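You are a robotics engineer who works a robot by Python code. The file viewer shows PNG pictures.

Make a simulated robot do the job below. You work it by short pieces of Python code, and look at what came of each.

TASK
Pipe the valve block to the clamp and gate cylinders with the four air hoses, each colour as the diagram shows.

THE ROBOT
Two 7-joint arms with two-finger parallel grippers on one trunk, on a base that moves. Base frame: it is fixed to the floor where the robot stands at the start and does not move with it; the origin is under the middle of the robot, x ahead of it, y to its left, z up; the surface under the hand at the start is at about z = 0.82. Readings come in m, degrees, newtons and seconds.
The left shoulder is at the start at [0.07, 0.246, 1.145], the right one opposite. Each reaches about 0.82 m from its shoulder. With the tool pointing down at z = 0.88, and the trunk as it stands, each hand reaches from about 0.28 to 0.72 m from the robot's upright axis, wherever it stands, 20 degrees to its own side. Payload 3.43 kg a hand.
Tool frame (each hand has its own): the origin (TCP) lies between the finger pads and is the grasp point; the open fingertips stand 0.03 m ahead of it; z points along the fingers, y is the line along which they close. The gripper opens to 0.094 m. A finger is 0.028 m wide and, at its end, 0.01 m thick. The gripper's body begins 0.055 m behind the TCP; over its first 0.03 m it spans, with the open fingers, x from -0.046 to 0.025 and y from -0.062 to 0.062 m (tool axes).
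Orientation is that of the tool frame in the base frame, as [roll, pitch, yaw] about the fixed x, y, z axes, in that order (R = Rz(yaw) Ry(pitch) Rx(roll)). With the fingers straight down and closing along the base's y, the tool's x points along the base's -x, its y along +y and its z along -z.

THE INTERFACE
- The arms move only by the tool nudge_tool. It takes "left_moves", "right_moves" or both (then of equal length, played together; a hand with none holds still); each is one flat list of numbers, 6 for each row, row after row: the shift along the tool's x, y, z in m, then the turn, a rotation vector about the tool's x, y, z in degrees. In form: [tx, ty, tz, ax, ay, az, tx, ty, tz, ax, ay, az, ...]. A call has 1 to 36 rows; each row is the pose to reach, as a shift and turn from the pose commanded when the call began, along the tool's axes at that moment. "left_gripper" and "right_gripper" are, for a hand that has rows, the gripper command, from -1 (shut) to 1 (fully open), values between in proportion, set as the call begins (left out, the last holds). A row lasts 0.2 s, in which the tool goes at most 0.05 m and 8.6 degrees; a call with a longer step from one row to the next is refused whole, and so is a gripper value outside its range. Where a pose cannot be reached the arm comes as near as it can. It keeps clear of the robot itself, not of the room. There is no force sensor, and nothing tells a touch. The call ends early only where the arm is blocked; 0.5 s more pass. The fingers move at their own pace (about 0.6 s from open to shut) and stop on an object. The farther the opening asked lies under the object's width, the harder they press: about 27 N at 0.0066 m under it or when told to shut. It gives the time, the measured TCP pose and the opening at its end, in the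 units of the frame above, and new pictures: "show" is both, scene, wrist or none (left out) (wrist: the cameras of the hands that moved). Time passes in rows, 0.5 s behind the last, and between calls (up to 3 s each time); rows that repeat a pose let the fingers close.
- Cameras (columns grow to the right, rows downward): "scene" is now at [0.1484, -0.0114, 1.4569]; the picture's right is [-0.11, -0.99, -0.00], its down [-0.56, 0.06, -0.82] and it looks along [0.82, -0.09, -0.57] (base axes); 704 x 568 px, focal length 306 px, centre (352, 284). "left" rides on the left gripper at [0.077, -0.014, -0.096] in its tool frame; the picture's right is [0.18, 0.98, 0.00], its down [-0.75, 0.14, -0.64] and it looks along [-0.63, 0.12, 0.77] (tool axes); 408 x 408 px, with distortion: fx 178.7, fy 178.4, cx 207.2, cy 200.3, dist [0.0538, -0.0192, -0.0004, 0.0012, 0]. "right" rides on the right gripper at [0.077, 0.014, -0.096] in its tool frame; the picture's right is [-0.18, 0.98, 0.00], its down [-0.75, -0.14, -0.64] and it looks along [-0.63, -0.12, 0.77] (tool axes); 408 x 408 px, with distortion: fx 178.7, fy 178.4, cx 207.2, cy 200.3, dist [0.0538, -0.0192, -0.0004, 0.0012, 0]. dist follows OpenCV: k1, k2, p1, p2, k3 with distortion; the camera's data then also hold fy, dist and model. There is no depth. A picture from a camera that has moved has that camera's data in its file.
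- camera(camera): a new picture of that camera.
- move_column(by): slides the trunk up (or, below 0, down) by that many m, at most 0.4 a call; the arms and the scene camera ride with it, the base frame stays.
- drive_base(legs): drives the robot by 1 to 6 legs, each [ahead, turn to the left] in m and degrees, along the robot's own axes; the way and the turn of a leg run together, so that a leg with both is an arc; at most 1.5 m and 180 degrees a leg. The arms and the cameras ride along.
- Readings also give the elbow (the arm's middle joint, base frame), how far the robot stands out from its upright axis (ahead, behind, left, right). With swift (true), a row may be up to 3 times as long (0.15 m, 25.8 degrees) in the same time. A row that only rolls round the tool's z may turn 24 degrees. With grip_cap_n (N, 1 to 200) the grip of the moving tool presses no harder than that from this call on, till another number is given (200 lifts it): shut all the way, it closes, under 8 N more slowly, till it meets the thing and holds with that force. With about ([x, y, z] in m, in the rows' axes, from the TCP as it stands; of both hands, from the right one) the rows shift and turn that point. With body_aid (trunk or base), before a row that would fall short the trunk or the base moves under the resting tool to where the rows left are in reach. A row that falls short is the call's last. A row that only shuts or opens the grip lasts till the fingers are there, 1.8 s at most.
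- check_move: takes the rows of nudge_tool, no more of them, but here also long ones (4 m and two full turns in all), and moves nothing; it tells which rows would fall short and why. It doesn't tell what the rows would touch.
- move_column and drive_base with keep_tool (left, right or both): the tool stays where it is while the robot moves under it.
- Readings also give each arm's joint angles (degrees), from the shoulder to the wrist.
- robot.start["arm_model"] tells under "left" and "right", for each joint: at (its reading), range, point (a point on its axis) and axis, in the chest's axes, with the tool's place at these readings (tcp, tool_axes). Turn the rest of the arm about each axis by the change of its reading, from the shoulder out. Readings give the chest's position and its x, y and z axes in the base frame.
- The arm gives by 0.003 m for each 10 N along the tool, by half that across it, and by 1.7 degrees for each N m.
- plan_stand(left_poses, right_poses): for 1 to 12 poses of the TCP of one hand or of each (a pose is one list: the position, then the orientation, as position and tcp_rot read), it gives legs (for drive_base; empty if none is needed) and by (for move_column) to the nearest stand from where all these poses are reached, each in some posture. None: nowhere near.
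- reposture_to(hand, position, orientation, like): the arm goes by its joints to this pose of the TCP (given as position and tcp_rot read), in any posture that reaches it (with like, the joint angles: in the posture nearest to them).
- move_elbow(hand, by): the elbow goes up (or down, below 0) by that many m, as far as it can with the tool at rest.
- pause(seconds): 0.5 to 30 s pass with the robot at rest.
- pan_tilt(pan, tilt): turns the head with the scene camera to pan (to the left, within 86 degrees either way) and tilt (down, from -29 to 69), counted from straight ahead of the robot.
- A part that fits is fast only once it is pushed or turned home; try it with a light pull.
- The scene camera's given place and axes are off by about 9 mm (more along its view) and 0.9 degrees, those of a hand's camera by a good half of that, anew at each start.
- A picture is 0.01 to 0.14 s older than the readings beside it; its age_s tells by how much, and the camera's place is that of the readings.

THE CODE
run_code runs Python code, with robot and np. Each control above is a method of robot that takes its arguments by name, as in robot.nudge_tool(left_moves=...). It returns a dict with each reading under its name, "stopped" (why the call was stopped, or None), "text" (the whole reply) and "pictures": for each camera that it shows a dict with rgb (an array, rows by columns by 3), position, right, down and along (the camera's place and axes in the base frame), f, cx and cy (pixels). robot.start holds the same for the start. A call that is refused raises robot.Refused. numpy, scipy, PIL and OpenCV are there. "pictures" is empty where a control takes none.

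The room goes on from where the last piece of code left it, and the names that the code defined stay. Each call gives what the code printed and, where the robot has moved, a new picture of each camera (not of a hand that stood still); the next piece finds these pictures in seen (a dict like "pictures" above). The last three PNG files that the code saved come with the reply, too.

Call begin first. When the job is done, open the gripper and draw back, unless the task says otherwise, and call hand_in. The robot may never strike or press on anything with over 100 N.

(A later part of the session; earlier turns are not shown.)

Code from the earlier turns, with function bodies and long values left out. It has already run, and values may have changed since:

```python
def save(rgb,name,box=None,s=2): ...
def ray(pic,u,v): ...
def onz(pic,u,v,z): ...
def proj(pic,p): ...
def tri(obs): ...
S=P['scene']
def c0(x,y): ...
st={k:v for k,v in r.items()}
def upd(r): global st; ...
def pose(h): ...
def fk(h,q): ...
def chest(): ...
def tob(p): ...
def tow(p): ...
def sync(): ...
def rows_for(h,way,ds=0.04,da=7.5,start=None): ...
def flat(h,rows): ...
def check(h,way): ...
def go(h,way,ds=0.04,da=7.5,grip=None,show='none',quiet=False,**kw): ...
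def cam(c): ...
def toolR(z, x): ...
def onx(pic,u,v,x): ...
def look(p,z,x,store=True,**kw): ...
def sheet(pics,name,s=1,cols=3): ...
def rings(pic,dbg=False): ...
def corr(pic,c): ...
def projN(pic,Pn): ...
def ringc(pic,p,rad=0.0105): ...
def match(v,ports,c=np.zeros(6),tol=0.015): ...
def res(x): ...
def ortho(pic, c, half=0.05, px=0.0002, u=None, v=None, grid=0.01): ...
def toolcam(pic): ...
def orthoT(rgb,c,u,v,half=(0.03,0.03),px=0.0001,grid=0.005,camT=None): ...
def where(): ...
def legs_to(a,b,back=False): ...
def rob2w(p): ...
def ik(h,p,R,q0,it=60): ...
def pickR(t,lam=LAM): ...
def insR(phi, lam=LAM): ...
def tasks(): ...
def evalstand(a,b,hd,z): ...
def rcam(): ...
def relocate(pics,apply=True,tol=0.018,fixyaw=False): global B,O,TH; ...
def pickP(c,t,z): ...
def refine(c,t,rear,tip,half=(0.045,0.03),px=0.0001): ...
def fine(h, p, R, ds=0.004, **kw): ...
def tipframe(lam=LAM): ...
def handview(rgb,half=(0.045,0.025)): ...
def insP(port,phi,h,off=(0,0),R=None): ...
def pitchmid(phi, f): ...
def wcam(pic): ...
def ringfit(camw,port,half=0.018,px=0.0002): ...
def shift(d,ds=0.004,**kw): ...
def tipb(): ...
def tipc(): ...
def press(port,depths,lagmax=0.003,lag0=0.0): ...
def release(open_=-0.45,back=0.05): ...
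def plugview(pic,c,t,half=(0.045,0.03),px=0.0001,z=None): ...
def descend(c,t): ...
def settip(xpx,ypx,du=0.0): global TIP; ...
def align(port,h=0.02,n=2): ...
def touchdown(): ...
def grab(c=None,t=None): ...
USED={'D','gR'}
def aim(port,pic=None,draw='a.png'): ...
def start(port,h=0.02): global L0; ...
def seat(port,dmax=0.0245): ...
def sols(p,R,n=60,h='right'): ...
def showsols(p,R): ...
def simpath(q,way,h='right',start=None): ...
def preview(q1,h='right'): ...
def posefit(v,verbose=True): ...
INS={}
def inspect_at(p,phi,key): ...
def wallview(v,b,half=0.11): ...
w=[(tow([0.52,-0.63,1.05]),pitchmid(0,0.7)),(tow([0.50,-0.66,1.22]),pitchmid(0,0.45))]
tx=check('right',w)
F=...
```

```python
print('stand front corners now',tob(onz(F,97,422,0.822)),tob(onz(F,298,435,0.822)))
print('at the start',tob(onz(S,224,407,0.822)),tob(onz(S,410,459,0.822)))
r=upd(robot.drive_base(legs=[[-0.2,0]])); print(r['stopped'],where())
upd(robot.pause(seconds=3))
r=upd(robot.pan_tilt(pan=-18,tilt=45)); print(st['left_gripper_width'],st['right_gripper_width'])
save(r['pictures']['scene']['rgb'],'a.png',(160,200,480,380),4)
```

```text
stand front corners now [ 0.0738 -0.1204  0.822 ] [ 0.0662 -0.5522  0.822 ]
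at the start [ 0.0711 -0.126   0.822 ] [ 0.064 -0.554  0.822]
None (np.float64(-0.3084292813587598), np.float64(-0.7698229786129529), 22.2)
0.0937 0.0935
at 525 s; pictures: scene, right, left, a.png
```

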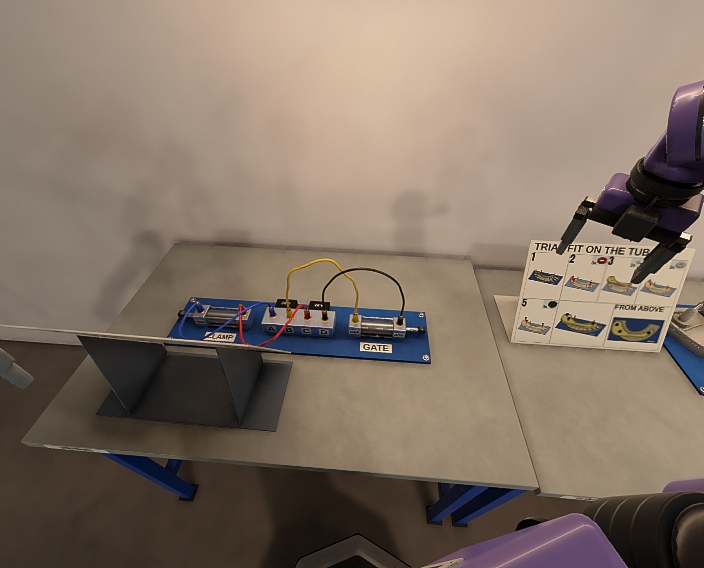

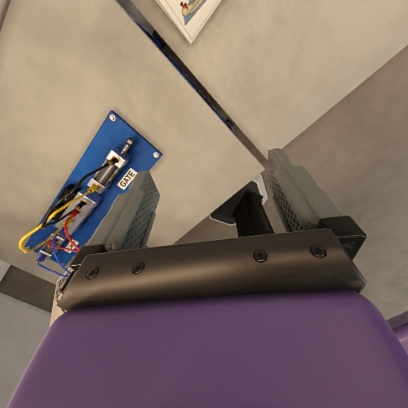

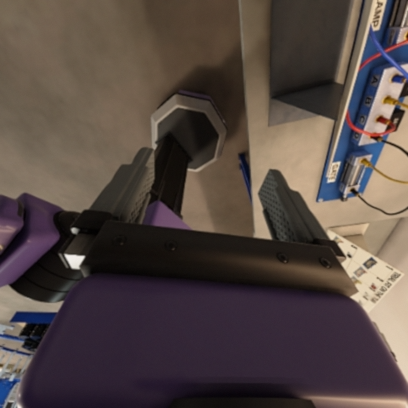

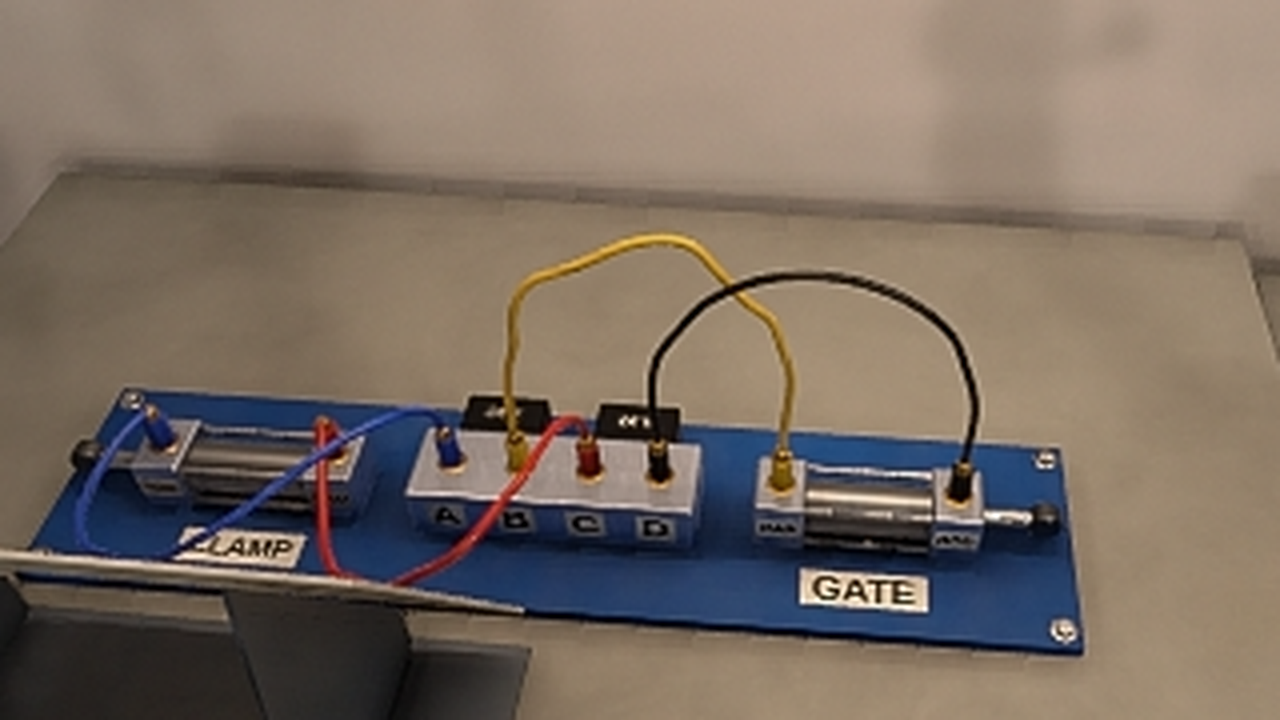

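Request:
hand_in()

```text
Handed in.
```

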